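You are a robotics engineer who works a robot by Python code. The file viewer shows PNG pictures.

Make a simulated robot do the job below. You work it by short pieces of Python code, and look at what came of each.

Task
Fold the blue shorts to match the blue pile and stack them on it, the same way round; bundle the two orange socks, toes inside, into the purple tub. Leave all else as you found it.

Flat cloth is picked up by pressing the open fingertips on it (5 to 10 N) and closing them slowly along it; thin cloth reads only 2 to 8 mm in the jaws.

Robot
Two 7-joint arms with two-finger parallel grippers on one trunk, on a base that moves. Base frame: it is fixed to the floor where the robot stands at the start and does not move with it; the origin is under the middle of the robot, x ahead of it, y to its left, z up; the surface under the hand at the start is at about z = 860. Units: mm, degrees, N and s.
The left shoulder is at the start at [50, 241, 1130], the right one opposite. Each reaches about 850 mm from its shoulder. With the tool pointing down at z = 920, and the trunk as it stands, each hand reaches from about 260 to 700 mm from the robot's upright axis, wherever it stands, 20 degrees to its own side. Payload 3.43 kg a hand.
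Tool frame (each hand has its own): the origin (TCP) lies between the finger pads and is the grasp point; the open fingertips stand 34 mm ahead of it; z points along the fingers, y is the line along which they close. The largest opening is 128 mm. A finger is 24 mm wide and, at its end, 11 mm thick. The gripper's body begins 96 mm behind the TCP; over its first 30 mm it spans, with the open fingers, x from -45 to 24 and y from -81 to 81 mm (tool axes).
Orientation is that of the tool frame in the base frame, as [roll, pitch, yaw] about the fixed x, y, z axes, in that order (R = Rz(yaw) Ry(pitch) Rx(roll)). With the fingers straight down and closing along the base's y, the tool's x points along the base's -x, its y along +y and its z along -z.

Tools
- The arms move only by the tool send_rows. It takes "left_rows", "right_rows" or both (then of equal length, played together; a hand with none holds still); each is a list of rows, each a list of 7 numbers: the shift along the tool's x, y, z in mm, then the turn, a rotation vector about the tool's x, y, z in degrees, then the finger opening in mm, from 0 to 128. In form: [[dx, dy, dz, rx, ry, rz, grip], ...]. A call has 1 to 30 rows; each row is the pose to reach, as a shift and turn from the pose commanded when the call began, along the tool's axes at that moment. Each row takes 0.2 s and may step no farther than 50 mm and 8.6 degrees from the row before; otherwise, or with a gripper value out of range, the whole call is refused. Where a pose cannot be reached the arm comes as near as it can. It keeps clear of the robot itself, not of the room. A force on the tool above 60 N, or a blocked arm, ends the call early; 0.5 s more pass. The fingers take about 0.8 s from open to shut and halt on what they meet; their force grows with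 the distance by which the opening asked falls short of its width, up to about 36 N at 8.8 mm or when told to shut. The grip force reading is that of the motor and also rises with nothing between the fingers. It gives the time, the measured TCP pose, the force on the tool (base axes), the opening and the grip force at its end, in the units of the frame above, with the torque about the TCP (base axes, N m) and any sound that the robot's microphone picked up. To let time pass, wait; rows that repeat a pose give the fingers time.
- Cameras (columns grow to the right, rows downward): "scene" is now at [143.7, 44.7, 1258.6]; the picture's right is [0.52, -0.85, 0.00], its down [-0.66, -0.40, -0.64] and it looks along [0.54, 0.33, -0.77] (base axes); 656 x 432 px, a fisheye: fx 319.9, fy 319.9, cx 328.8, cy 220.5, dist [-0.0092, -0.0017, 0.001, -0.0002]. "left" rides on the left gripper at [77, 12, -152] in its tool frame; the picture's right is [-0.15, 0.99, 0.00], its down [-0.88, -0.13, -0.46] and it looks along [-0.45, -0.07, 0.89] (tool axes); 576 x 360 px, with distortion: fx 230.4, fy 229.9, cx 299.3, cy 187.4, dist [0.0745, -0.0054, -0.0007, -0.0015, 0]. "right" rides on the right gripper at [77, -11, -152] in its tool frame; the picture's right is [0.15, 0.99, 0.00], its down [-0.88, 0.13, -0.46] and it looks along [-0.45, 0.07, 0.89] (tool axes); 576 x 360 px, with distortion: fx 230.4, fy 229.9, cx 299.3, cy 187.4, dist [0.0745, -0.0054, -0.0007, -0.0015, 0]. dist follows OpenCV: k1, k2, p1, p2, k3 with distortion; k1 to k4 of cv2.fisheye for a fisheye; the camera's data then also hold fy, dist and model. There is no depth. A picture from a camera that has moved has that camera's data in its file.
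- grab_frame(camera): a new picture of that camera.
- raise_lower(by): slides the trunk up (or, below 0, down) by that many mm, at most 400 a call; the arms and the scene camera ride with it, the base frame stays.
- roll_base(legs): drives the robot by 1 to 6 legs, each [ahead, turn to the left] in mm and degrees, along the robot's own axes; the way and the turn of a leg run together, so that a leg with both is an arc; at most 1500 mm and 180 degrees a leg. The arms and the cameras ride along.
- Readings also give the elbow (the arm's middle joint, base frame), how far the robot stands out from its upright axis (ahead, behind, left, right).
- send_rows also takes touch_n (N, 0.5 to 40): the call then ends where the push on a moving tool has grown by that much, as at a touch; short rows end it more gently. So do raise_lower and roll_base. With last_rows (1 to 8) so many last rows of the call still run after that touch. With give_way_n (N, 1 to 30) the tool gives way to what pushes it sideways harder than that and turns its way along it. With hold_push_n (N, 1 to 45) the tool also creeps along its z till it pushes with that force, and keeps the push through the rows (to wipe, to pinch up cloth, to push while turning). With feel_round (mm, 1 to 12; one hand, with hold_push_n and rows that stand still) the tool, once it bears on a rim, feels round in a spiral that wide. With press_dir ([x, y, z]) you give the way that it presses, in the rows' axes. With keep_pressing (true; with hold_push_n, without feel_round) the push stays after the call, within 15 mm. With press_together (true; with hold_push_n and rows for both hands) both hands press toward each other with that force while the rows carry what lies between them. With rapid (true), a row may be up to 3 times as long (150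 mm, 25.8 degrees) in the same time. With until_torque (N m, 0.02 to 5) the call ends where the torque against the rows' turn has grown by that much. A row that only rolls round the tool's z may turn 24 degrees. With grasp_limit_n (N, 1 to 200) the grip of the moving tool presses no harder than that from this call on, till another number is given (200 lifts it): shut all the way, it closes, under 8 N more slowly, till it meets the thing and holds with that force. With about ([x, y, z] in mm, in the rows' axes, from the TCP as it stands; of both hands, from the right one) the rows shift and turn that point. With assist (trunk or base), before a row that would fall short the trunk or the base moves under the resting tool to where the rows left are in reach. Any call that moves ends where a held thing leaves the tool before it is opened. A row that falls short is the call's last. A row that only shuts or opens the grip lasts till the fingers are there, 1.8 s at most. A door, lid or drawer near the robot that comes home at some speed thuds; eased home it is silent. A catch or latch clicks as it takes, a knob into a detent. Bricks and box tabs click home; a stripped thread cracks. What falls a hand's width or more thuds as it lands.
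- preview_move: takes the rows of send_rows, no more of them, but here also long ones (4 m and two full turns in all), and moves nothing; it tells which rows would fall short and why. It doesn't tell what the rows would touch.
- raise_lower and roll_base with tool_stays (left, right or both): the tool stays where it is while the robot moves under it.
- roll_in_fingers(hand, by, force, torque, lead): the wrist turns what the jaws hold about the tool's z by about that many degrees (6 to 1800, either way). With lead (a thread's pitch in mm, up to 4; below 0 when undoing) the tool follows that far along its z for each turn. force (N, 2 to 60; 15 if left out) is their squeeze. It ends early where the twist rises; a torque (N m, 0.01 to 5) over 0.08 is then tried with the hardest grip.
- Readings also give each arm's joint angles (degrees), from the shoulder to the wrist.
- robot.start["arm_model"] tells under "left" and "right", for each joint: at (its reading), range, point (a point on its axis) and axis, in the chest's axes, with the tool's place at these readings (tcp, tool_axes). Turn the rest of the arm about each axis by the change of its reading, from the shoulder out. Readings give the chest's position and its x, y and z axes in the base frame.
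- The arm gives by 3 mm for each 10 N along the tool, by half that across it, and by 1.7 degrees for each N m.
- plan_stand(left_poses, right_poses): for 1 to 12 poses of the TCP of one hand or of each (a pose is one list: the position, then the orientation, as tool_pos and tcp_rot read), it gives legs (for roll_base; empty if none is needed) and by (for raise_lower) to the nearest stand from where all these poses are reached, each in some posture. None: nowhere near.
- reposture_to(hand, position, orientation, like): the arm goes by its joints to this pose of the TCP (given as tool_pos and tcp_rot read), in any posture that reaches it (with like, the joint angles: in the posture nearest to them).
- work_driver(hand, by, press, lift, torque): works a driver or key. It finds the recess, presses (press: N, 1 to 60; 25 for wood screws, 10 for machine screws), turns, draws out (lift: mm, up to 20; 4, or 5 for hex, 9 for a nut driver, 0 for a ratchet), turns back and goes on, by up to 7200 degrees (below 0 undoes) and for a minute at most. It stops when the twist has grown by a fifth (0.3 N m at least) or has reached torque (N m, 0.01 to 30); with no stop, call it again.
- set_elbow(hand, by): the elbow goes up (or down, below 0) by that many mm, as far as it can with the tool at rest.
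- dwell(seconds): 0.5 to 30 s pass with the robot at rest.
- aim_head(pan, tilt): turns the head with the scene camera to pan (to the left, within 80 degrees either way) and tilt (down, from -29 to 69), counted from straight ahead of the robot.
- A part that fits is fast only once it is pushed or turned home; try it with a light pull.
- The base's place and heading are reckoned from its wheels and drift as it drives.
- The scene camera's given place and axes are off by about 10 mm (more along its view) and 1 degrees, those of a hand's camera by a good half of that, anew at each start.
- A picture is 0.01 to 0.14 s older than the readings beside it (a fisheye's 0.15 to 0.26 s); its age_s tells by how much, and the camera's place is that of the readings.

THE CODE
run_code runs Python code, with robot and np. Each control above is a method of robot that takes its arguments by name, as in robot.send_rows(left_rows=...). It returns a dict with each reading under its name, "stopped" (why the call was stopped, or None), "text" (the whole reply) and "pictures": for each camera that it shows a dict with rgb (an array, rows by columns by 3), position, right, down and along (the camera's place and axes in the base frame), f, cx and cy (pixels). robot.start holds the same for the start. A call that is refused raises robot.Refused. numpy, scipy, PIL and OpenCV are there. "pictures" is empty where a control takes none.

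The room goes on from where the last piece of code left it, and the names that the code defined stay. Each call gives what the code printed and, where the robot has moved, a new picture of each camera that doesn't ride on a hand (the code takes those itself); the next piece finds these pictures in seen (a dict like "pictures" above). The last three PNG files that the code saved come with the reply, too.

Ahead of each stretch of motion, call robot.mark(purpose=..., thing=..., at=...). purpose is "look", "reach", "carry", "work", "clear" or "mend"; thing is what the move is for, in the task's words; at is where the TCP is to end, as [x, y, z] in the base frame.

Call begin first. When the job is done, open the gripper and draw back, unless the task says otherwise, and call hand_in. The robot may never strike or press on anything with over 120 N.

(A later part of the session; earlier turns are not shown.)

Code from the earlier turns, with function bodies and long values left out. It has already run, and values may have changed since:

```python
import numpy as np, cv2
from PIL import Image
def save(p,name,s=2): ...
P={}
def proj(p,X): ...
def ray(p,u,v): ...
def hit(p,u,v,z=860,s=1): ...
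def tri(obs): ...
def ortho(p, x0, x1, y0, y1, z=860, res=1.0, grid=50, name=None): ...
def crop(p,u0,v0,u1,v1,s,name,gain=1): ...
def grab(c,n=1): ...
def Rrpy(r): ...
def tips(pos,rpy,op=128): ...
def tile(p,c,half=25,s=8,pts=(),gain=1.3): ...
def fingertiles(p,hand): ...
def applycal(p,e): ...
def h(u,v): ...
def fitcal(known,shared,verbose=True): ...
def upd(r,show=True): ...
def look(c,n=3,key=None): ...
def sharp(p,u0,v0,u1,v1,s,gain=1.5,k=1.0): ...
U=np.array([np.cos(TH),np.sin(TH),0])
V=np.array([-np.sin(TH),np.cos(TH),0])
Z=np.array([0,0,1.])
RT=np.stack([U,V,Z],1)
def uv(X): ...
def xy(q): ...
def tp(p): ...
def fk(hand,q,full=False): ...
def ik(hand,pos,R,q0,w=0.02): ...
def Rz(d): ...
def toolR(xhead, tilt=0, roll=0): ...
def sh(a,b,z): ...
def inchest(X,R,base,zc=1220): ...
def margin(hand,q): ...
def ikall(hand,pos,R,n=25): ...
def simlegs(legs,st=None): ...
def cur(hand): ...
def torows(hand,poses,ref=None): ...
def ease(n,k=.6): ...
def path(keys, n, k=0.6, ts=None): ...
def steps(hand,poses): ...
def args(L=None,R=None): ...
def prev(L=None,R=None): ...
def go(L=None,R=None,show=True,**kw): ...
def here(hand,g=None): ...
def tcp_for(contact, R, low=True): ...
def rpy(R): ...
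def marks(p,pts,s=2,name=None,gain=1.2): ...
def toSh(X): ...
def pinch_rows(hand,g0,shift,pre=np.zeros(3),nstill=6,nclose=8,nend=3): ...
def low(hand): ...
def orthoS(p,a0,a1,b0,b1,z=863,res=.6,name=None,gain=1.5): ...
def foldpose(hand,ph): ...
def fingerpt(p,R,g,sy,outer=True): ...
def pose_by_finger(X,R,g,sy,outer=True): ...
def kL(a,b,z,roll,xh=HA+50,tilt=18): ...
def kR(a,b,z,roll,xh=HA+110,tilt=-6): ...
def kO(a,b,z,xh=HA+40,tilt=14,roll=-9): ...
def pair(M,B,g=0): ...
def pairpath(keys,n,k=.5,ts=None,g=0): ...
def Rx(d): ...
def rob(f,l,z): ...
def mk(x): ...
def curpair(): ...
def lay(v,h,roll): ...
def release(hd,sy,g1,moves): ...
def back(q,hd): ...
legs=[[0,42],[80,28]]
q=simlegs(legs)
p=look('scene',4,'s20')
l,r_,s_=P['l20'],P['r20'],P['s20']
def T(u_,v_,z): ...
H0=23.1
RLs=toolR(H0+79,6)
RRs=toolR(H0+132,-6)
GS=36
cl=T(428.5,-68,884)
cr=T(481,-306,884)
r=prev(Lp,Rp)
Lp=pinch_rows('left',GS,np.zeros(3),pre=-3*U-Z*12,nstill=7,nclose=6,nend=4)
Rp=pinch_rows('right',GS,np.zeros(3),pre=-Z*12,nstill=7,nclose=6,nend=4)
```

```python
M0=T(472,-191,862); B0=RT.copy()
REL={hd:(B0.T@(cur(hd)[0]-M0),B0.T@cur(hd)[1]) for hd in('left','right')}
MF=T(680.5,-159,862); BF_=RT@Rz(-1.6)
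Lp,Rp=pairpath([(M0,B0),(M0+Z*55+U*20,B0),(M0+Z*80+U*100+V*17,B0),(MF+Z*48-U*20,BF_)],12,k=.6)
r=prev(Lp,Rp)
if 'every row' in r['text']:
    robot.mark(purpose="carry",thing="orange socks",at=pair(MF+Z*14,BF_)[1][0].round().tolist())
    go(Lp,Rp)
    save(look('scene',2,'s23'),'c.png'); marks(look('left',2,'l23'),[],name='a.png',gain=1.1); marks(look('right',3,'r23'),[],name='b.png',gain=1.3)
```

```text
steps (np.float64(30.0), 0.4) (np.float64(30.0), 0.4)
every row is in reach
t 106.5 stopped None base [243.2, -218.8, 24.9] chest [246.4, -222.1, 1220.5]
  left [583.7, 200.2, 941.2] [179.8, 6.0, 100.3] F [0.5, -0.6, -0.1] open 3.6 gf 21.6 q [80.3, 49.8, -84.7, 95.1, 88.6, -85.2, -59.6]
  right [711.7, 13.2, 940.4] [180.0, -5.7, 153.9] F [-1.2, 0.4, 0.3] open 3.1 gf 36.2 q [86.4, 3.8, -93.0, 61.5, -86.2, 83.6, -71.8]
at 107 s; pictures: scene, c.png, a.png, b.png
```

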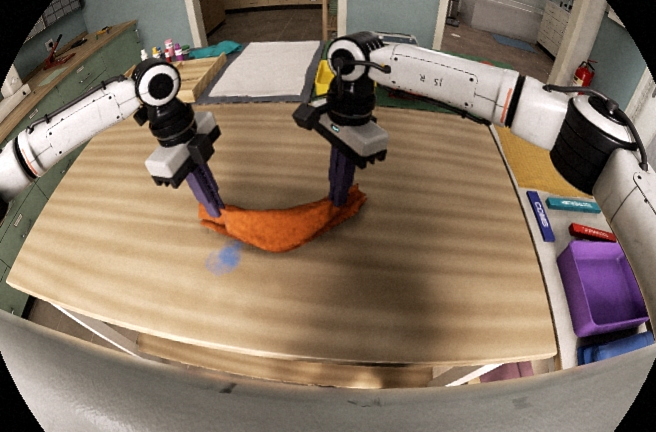

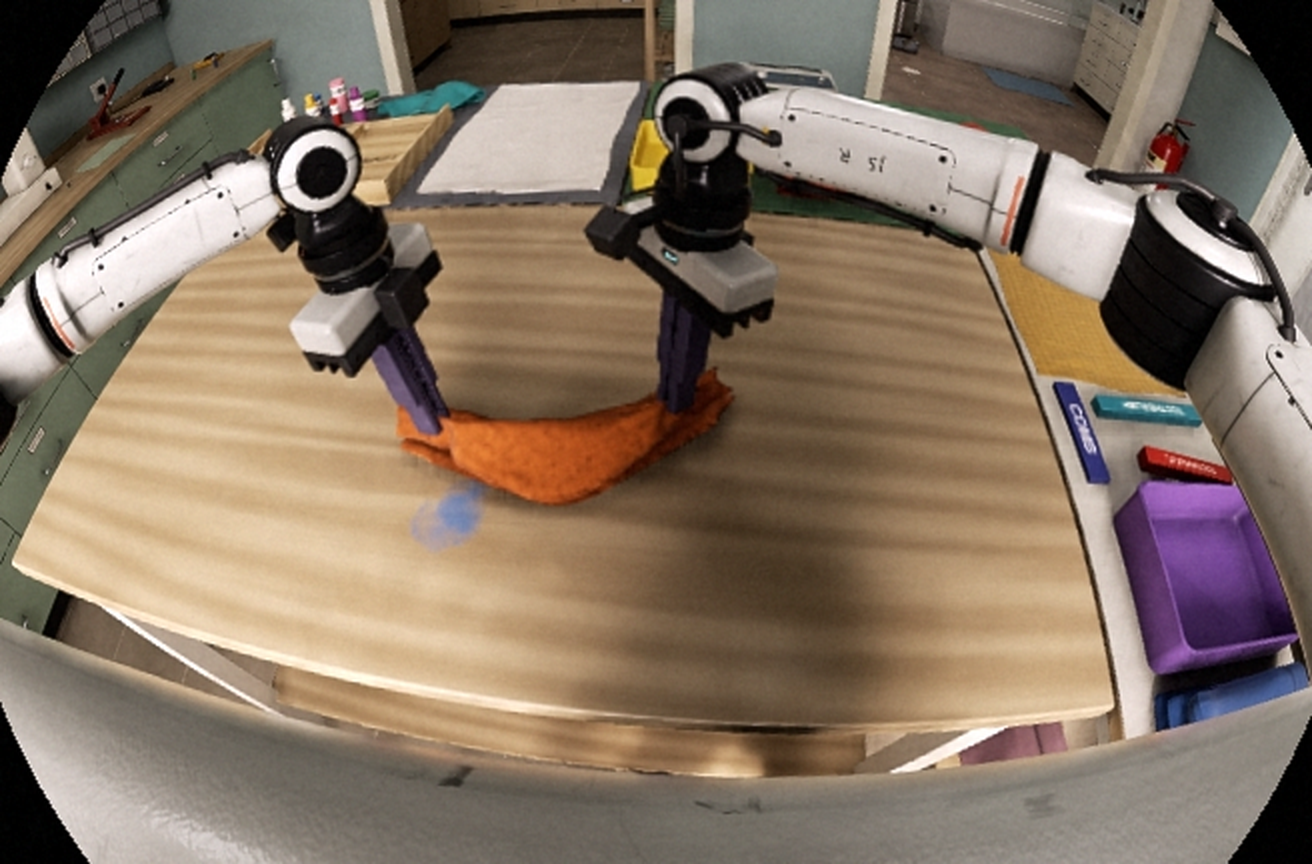

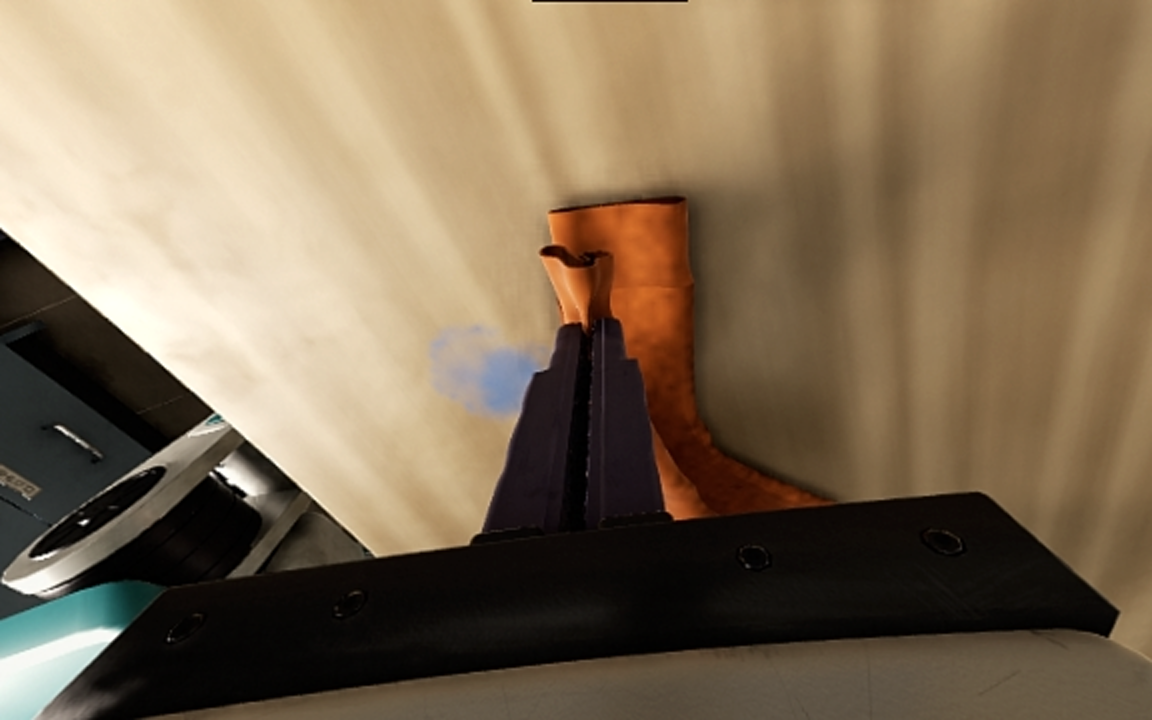

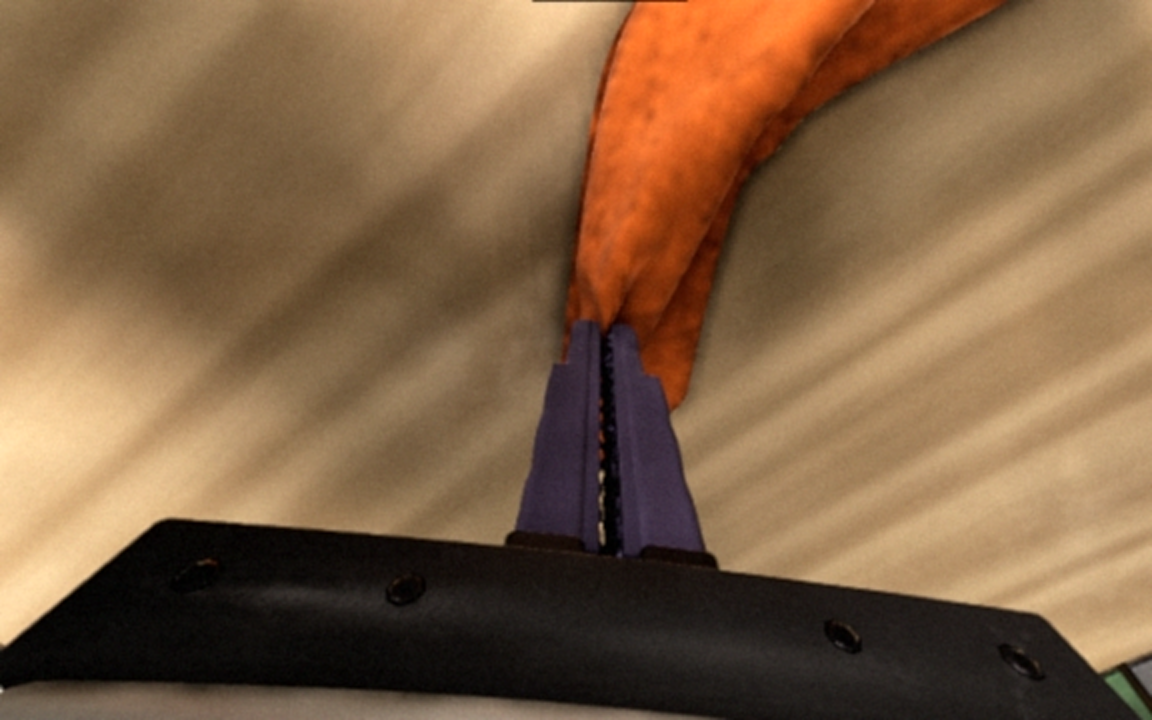

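```python
Mc,Bc=curpair()
Lp,Rp=pairpath([(Mc,Bc),(MF+Z*26-U*4,BF_),(MF+Z*10+U*1,BF_)],5,k=.7)
for g in (14,28,42,46):
    Lp.append((*Lp[-1][:2],g)); Rp.append((*Rp[-1][:2],g))
pl,Rl,_=Lp[-1]; pr,Rr,_=Rp[-1]
RF1=toolR(H0+100,-3)
Lp+=path([Lp[-1],(pl+Z*45,Rl,46),(pl+Z*130+V*110-U*50,Rl,46)],9,k=.7)
Rp+=path([Rp[-1],(pr+Z*35,Rr,50),(pr+Z*75+V*25-U*20,RF1,60)],9,k=.5,ts=[0,.35,1])
r=prev(Lp,Rp)
if 'every row' in r['text']:
    go(Lp[:5],Rp[:5],show=False)
    robot.mark(purpose="clear",thing="orange socks",at=Rp[-1][0].round().tolist())
    go(Lp[5:],Rp[5:])
    save(look('scene',2,'s24'),'c.png'); look('left',2,'l24'); marks(look('right',3,'r24'),[],name='b.png',gain=1.3)
    a=ortho(tp(P['l24']),530,800,-360,40,z=872,res=.6); b=ortho(tp(P['r24']),530,800,-360,40,z=872,res=.6)
    Image.fromarray(np.vstack([a,b])).save('a.png')
```

```text
steps (np.float64(31.2), 0.3) (np.float64(11.7), 6.7)
every row is in reach
t 112.0 stopped None base [243.2, -218.8, 24.9] chest [246.5, -221.9, 1223.7]
  left [513.5, 289.9, 1037.3] [179.5, 5.5, 100.4] F [0.7, -1.1, -0.6] open 45.6 gf 0.1 q [88.3, 65.2, -79.0, 97.0, 95.5, -97.2, -71.8]
  right [702.9, 36.3, 981.5] [-180.0, -2.7, 123.1] F [0.1, -0.8, -1.1] open 60.1 gf 0.1 q [90.8, -0.4, -92.8, 60.3, -86.2, 85.8, -37.9]
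at 112 s; pictures: scene, c.png, b.png, a.png
```

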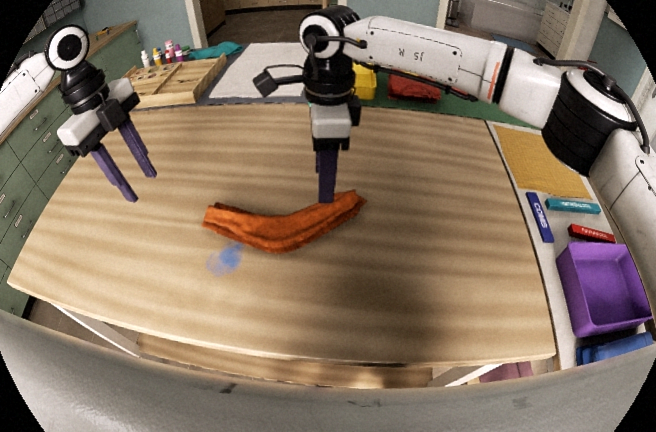

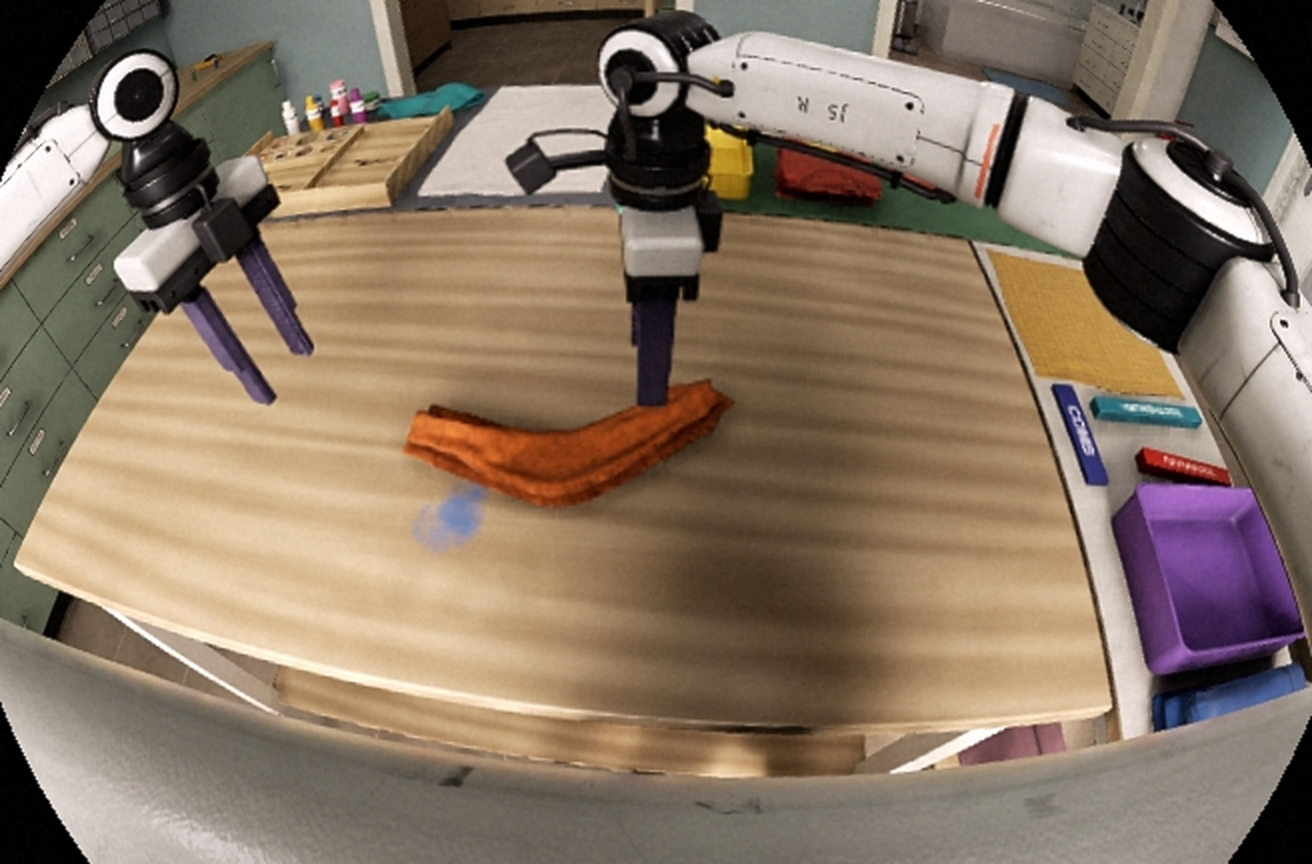

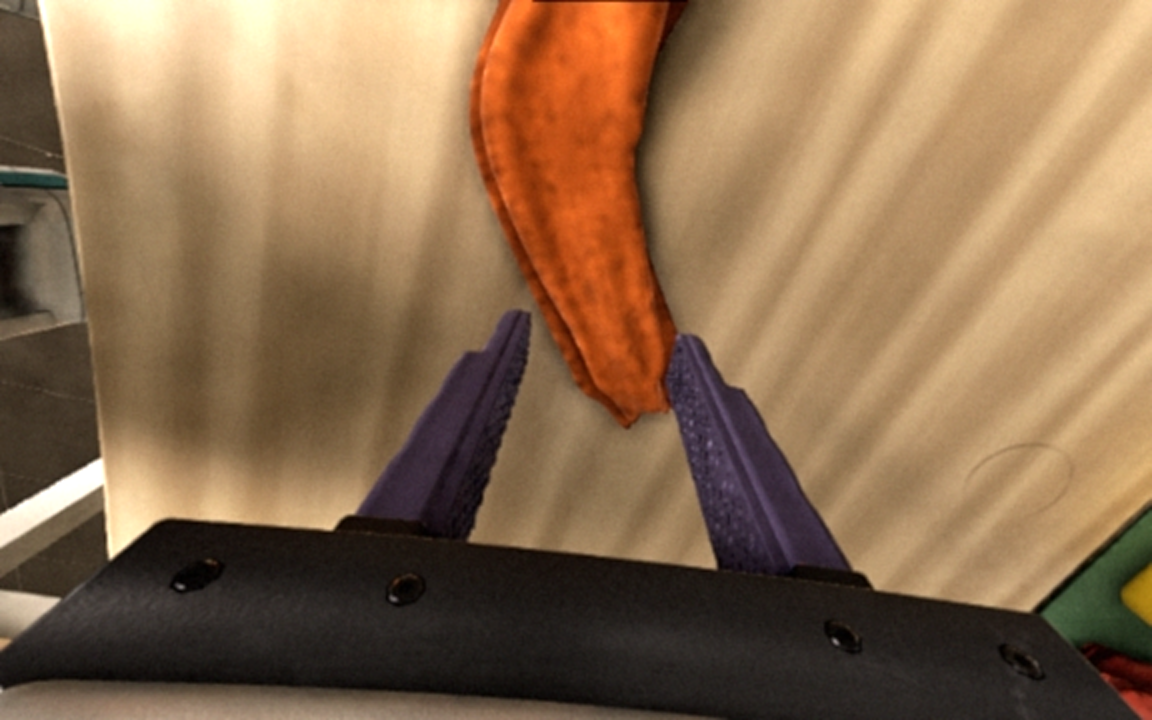

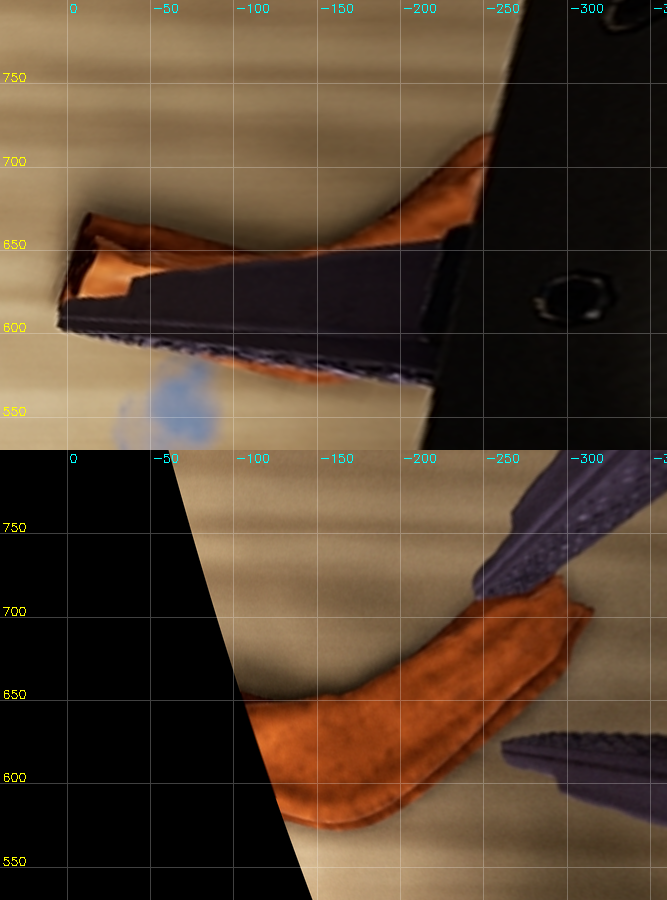

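```python
XH1=26
R1=toolR(H0+XH1,-8); F1=T(644,-207,0); G1=58
c1=F1-R1[:,0]*np.array([1,1,0])*8
Rp=path([here('right'),(tcp_for(c1+Z*925,R1),R1,G1),(tcp_for(c1+Z*893,R1),R1,G1)],13,ts=[0,.8,1],k=.3)
r=prev(None,Rp)
if 'every row' in r['text']:
    robot.mark(purpose="reach",thing="orange socks",at=Rp[-1][0].round().tolist())
    go(None,Rp)
    save(look('scene',2,'s25'),'c.png'); marks(look('right',3,'r25'),[T(644,-207,875)],name='b.png',gain=1.3)
```

```text
steps None (np.float64(12.2), 8.3)
every row is in reach
t 114.9 stopped None base [243.2, -218.8, 24.9] chest [246.4, -222.0, 1223.7]
  left [513.7, 289.7, 1037.3] [179.5, 5.4, 100.4] F [0.7, -1.1, 1.1] open 45.6 gf 0.1 q [88.3, 65.1, -79.0, 96.9, 95.5, -97.3, -71.7]
  right [672.1, 62.1, 928.3] [-179.8, -7.8, 49.3] F [-1.1, -1.4, 0.7] open 60.1 gf 0.1 q [87.2, -2.6, -98.1, 67.6, -95.1, 76.0, 46.8]
at 115 s; pictures: scene, c.png, b.png
```

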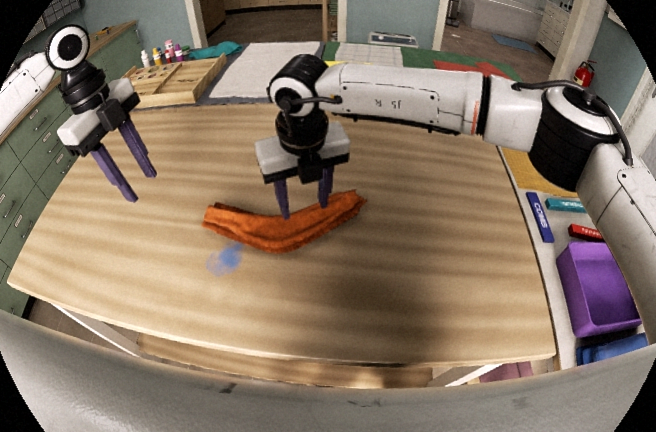

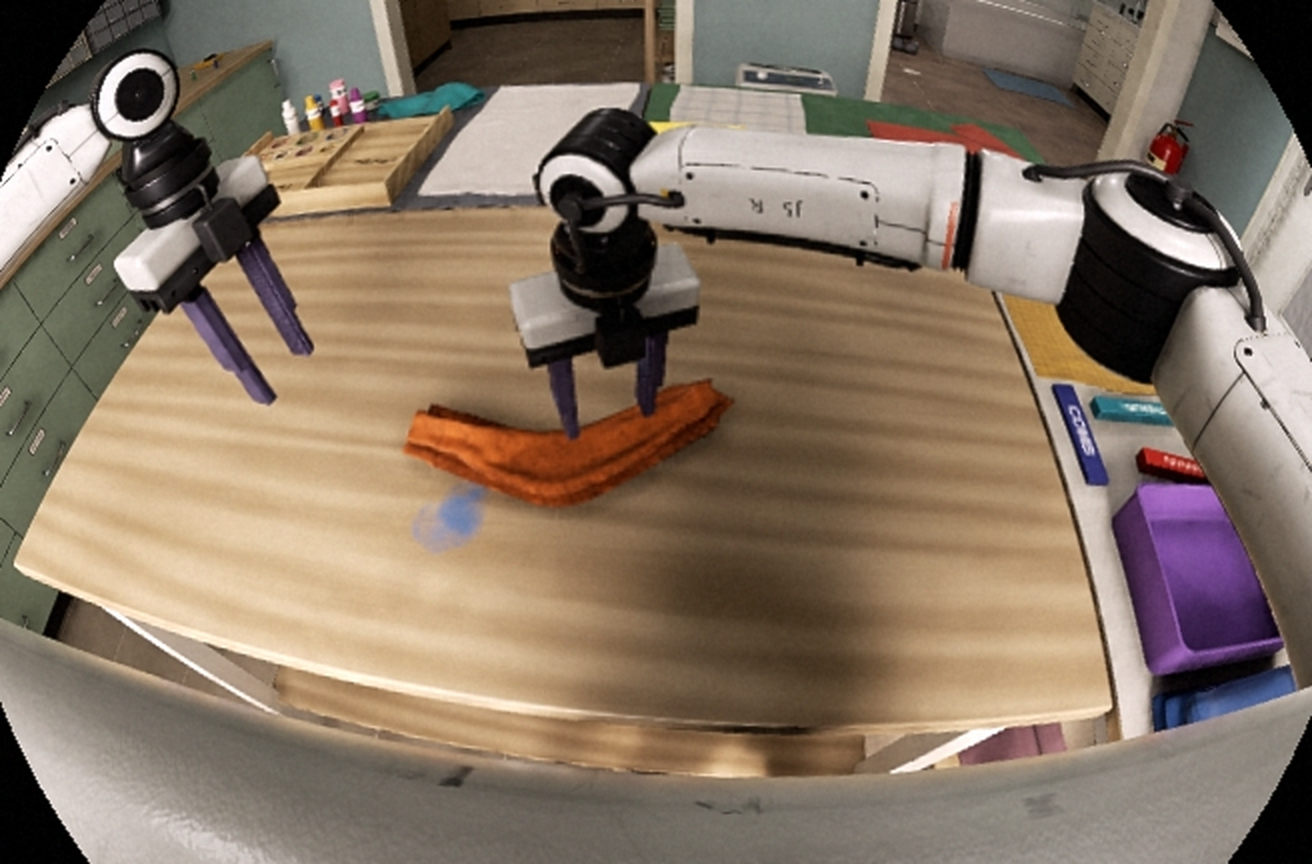

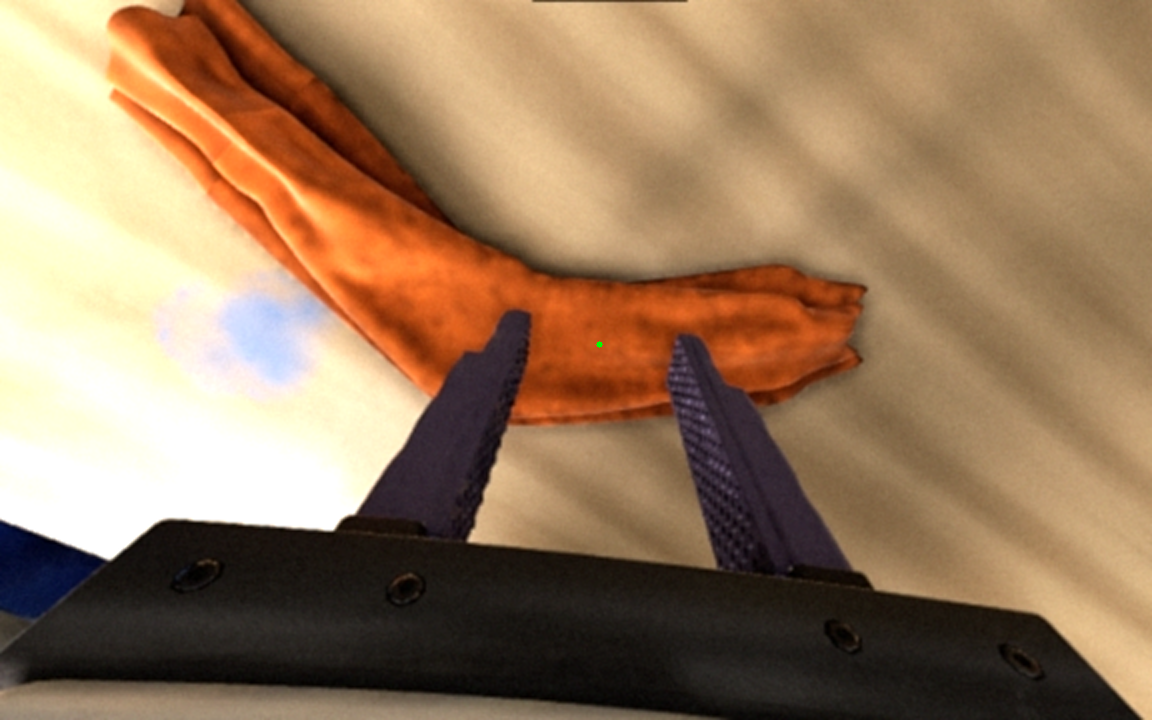

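```python
Rp=pinch_rows('right',60,np.zeros(3),pre=-Z*20,nstill=7,nclose=10,nend=4)
robot.mark(purpose="work",thing="orange socks",at=(Rp[-1][0]-Z*9).round().tolist())
go(None,Rp,hold_push_n=9)
print(uv(low('right')))
p=look('scene',2,'s26'); Image.fromarray(sharp(p,170,130,410,290,5,gain=1.2,k=.4)).save('c.png'); marks(look('right',3,'r26'),[],name='b.png',gain=1.3)
```

```text
t 126.3 stopped None base [243.2, -218.8, 24.9] chest [245.8, -222.4, 1223.7]
  left [513.2, 289.4, 1037.7] [179.5, 5.4, 100.4] F [0.6, -1.1, 1.0] open 45.6 gf 0.0 q [88.3, 65.1, -79.0, 96.9, 95.5, -97.3, -71.7]
  right [674.0, 64.0, 899.0] [-179.9, -7.9, 49.2] F [-0.4, -1.4, 9.1] open 8.3 gf 6.4 q [84.3, -3.8, -99.8, 64.8, -96.8, 73.5, 46.1]
[ 638.56567976 -208.68663468  863.67339499]
at 126 s; pictures: scene, c.png, b.png
```

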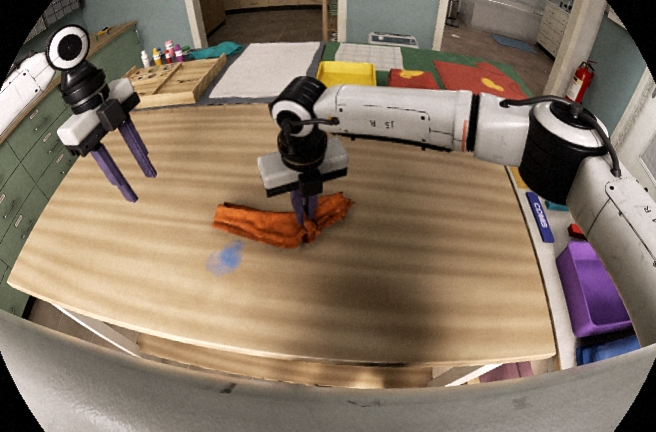

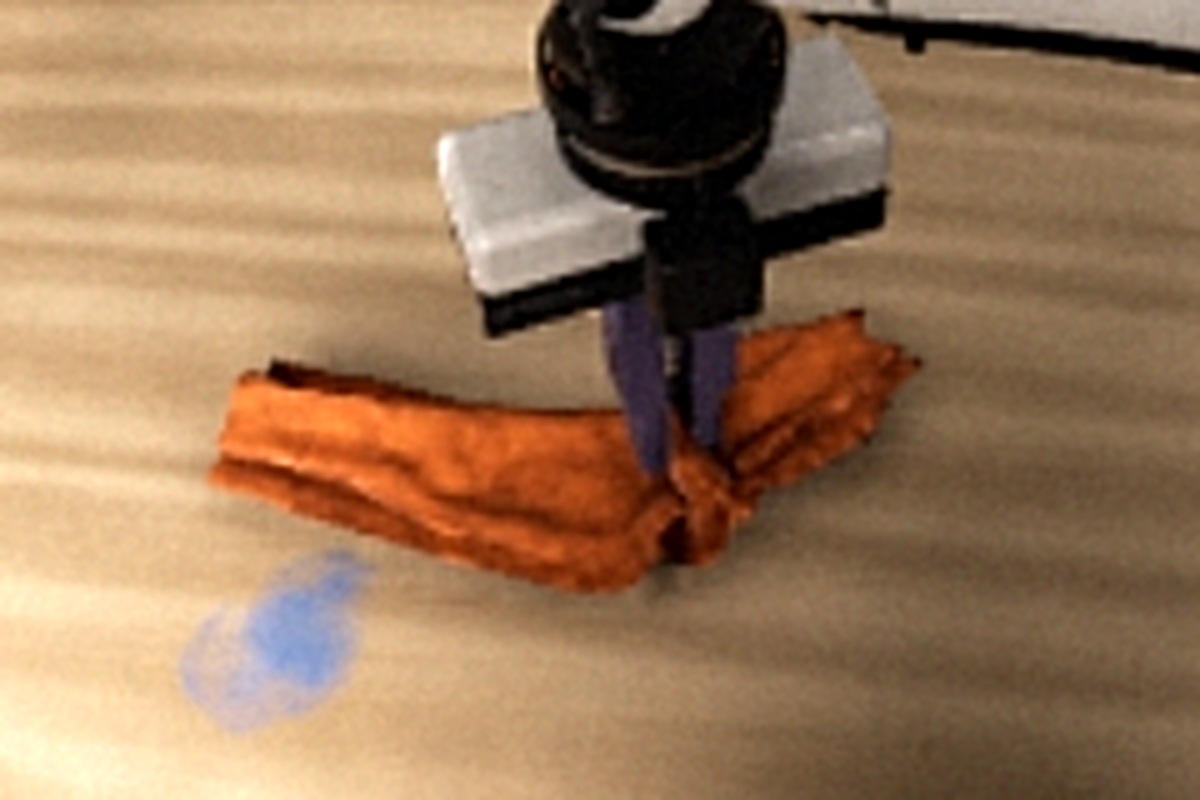

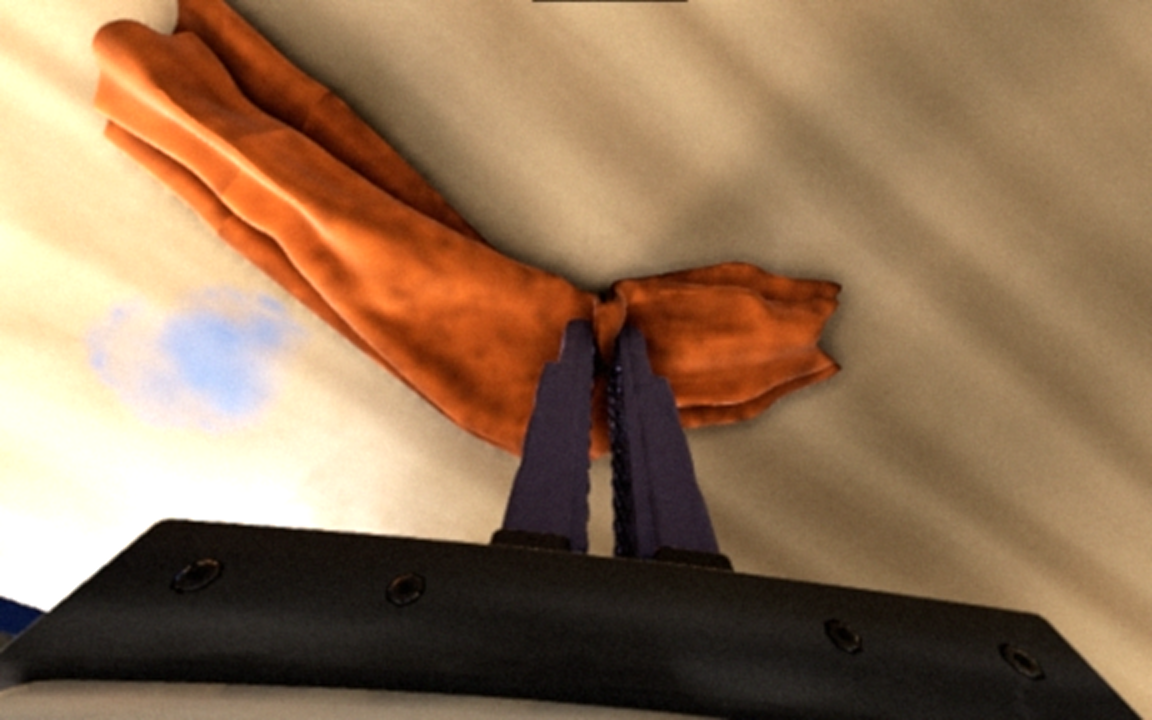

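```python
def rigid(hand,M0,B0):
    p,R=cur(hand); rp=B0.T@(p-M0); rR=B0.T@R
    return lambda M,B,g=0:(M+B@rp,B@rR,g)
BK=Rz(H0+XH1); Sd=-BK[:,1]; K0=low('right'); hold=rigid('right',K0,BK)
def kp(s,h,roll): return K0+Sd*s+Z*h, BK@Rx(roll)   # roll>0: fingers point to -s
print((BK@Rx(30))@np.array([0,0,-1])@Sd)
def rpath(keys,n,k=.5,ts=None): return [hold(M,B) for M,B,g in path([(M,B,0) for M,B in keys],n,k,ts)]
Rp=rpath([kp(0,0,0),kp(-22,55,4),kp(-35,118,22)],9,k=.7)
Rq=rpath([kp(-35,118,22),kp(0,85,42),kp(60,18,50)],10)
print(robot.preview_move(**args(None,Rp+Rq))['text'])
robot.mark(purpose="work",thing="orange socks",at=Rq[-1][0].round().tolist())
go(None,Rp)
p=look('scene',2,'s27'); Image.fromarray(sharp(p,170,110,410,270,5,gain=1.2,k=.4)).save('c.png'); marks(look('right',3,'r27'),[],name='b.png',gain=1.3)
```

```text
-0.49999999999999994
every row is in reach
t 129.0 stopped None base [243.2, -218.8, 24.9] chest [246.3, -222.0, 1223.7]
  left [513.6, 289.8, 1037.5] [179.5, 5.4, 100.5] F [1.7, -1.1, -0.3] open 45.6 gf 0.1 q [88.3, 65.1, -79.0, 96.9, 95.5, -97.3, -71.7]
  right [656.6, 77.6, 1010.3] [-157.6, -7.1, 46.1] F [1.8, -0.2, -1.6] open 8.1 gf 5.0 q [86.7, 6.3, -84.4, 71.4, -82.9, 73.7, 40.7]
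at 130 s; pictures: scene, c.png, b.png
```

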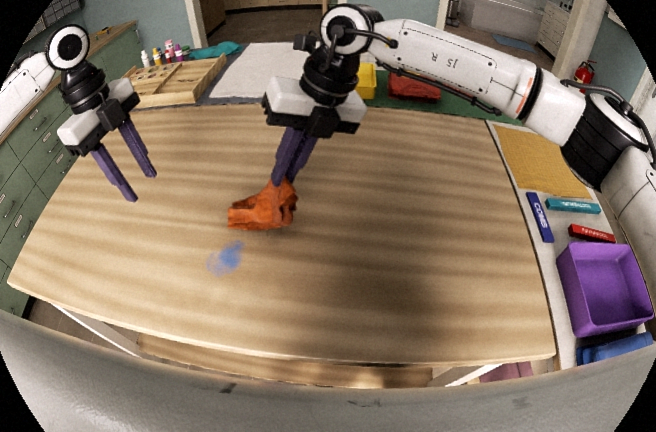

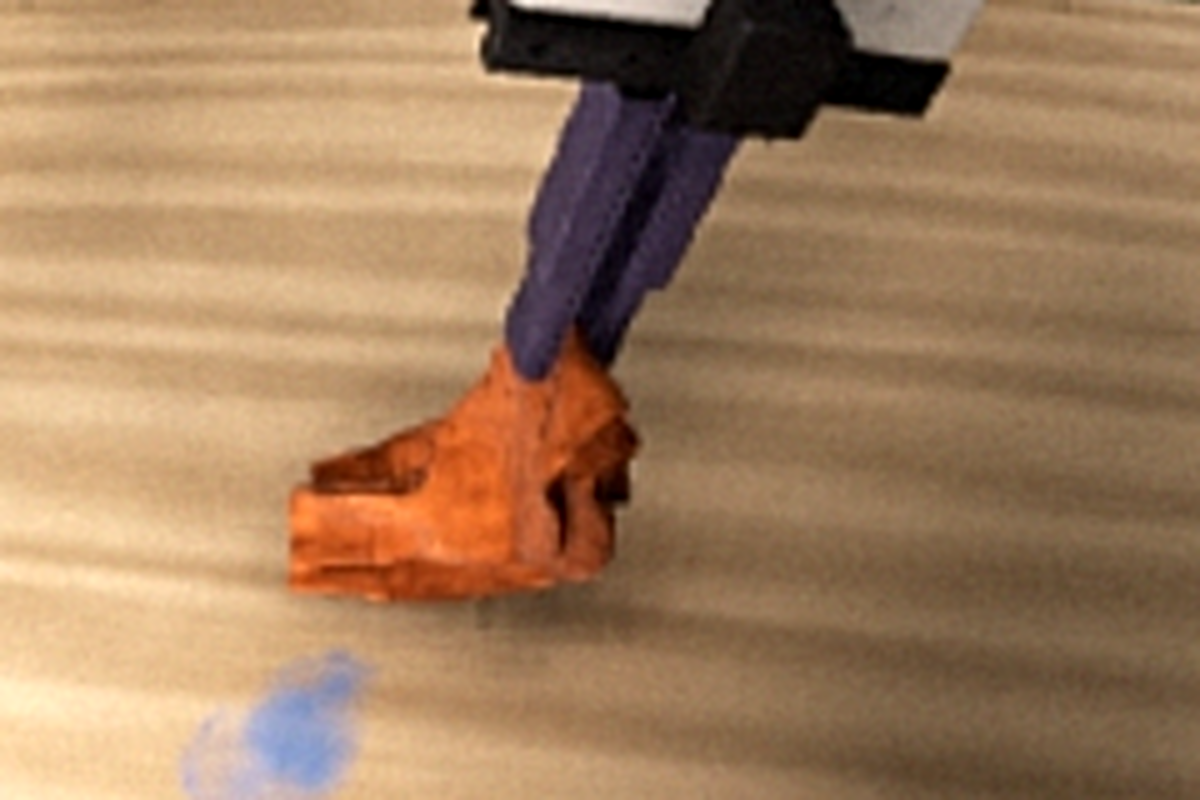

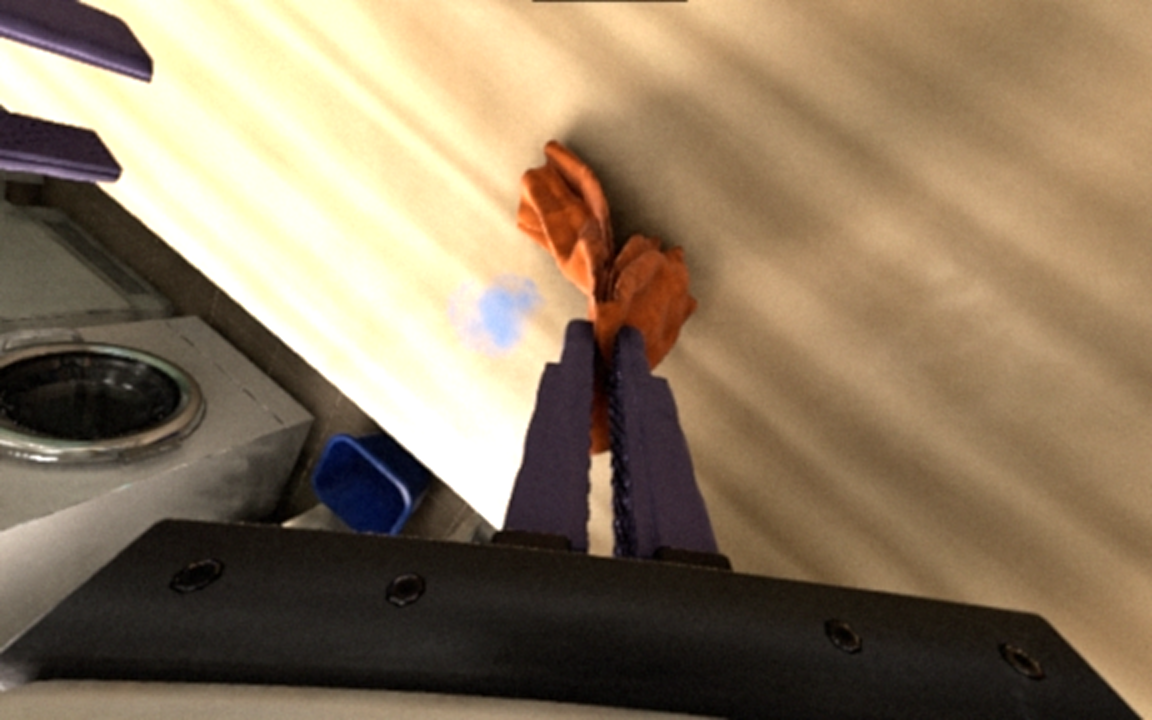

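```python
Rp=rpath([kp(-35,118,22),kp(-28,104,44),kp(5,76,52),kp(28,56,53)],10,k=.4)
r=prev(None,Rp)
if 'every row' in r['text']:
    go(None,Rp)
    p=look('scene',2,'s28'); Image.fromarray(sharp(p,190,120,430,280,5,gain=1.2,k=.4)).save('c.png'); marks(look('right',3,'r28'),[],name='b.png',gain=1.3); marks(look('left',2,'l28'),[],name='a.png',gain=1.1)
```

```text
steps None (np.float64(26.3), 4.3)
every row is in reach
t 132.1 stopped None base [243.2, -218.8, 24.9] chest [246.2, -221.9, 1223.7]
  left [513.5, 289.9, 1037.4] [179.5, 5.4, 100.5] F [1.5, -0.2, -0.6] open 45.6 gf 0.0 q [88.3, 65.1, -79.0, 96.9, 95.5, -97.3, -71.7]
  right [717.2, 26.8, 941.5] [-126.7, -5.2, 42.9] F [0.1, 1.1, -3.2] open 8.0 gf 5.0 q [65.3, 17.7, -69.4, 57.5, -64.3, 70.9, 4.9]
at 133 s; pictures: scene, c.png, b.png, a.png
```

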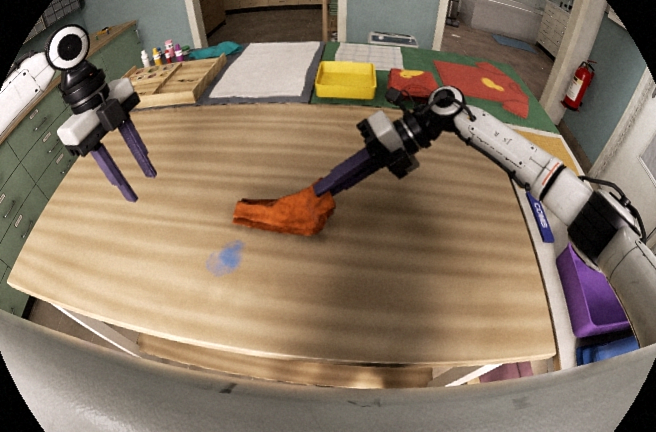

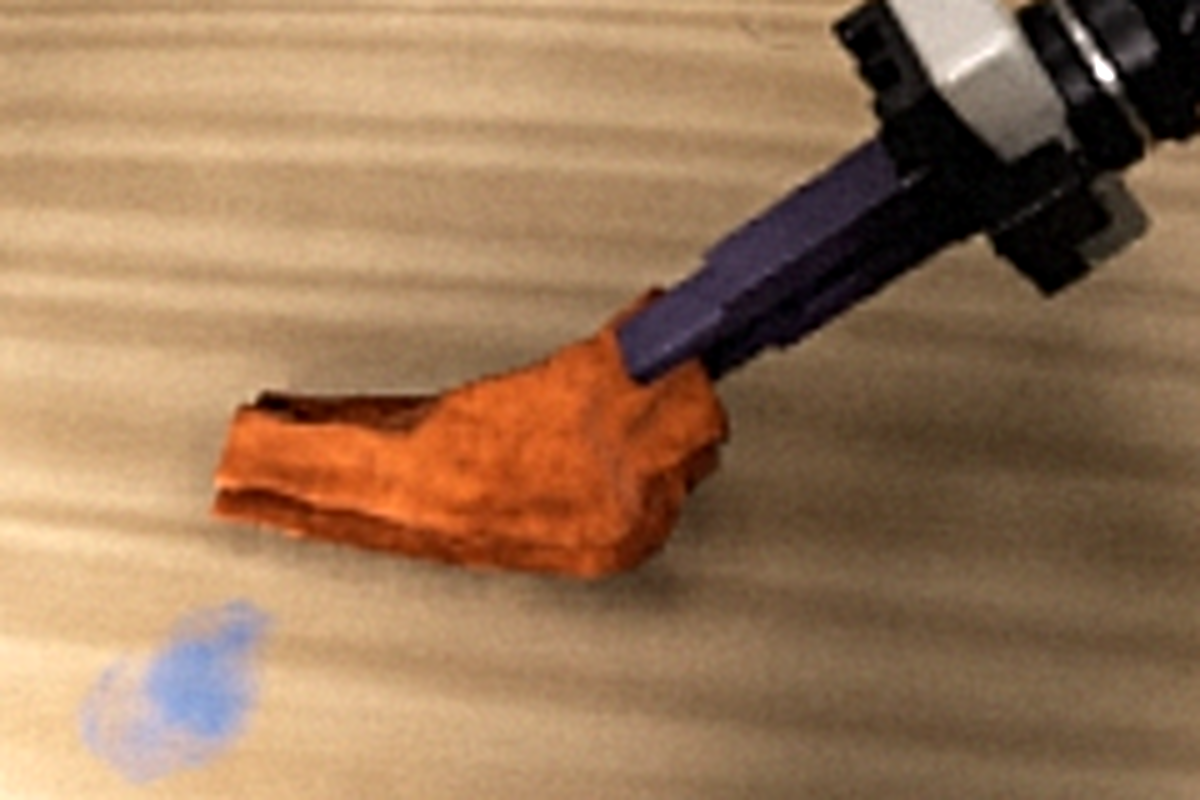

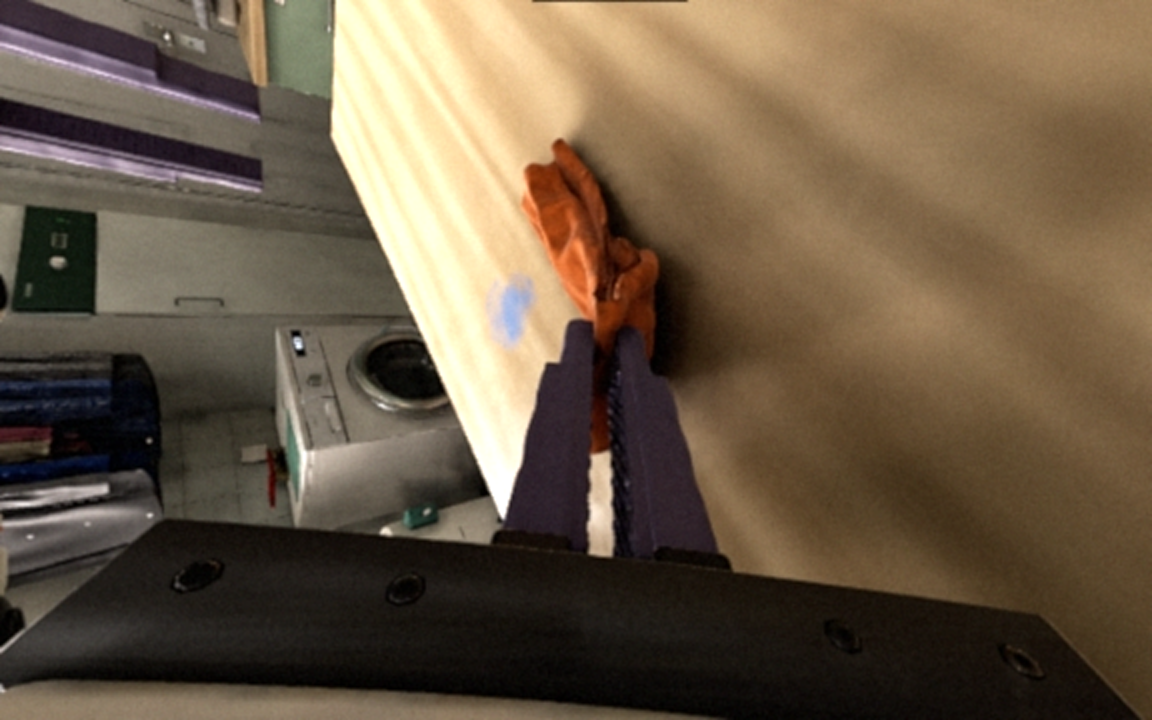

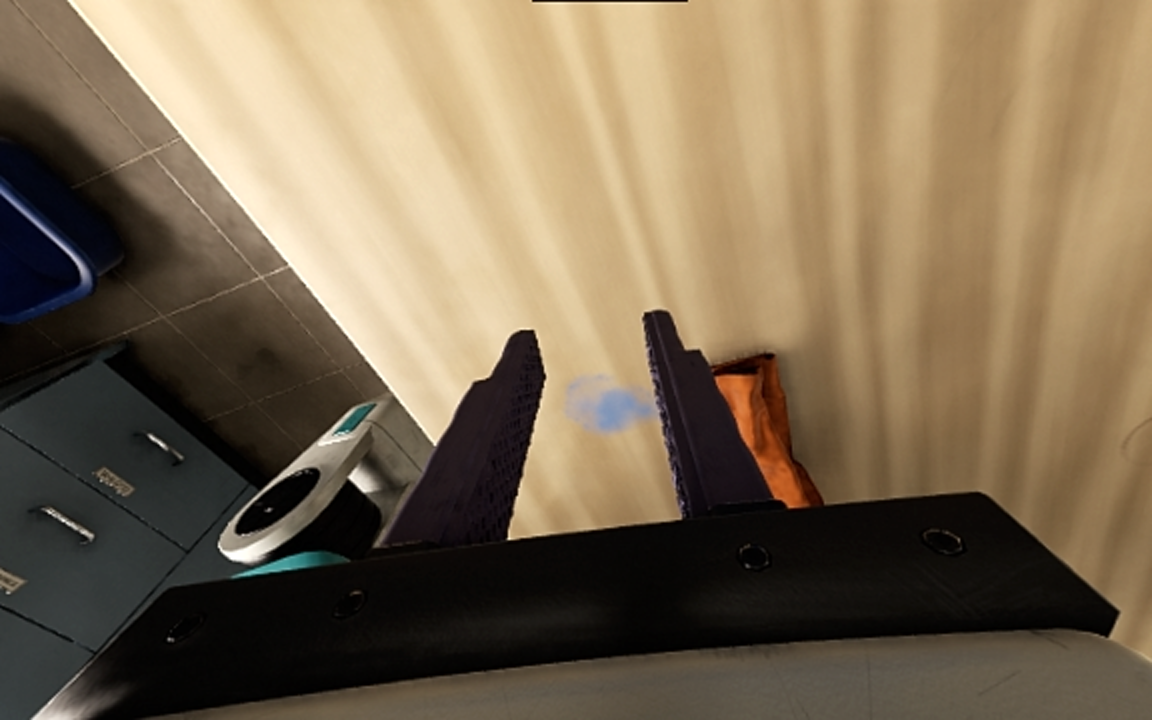

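```python
Me,Be=kp(60,18,46); Me=Me-U*8
Rp=rpath([kp(28,56,53),(Me,Be)],6,k=.7)
p,R,_=Rp[-1]; X=fingerpt(p,R,8,1); print(X[2])
Rel=[pose_by_finger(X,R,8+32*f,1) for f in (.3,.65,1,1)]
p,R,g=Rel[-1]
R2=toolR(H0+12,-8,12)
Rb=path([Rel[-1],(p+Sd*32+Z*10,R,g),(p+Sd*36+Z*55,toolR(H0+24,-8,36),50),(p-Sd*25+Z*105,R2,60)],11,k=.5)
r=prev(None,Rp+Rel+Rb)
if 'every row' in r['text']:
    go(None,Rp,show=False)
    robot.mark(purpose="clear",thing="orange socks",at=Rb[-1][0].round().tolist())
    go(None,Rel+Rb)
    p=look('scene',3,'s29'); Image.fromarray(sharp(p,190,120,430,280,5,gain=1.2,k=.4)).save('c.png'); marks(look('right',3,'r29'),[],name='b.png',gain=1.3)
    ortho(tp(P['r29']),540,760,-340,-40,z=880,res=.33,name='a.png')
```

```text
870.8653218634421
steps None (np.float64(22.4), 5.2)
every row is in reach
t 138.0 stopped None base [243.3, -218.8, 24.9] chest [246.5, -222.2, 1223.7]
  left [513.9, 289.5, 1037.6] [179.5, 5.4, 100.4] F [1.0, -0.7, -1.0] open 45.6 gf 0.1 q [88.3, 65.0, -79.0, 96.9, 95.5, -97.3, -71.7]
  right [704.5, 27.2, 1022.9] [-167.8, -8.2, 35.0] F [0.1, -1.5, -0.5] open 61.0 gf 0.1 q [90.8, 11.9, -86.0, 78.0, -89.9, 79.6, 55.0]
at 138 s; pictures: scene, c.png, b.png, a.png
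```

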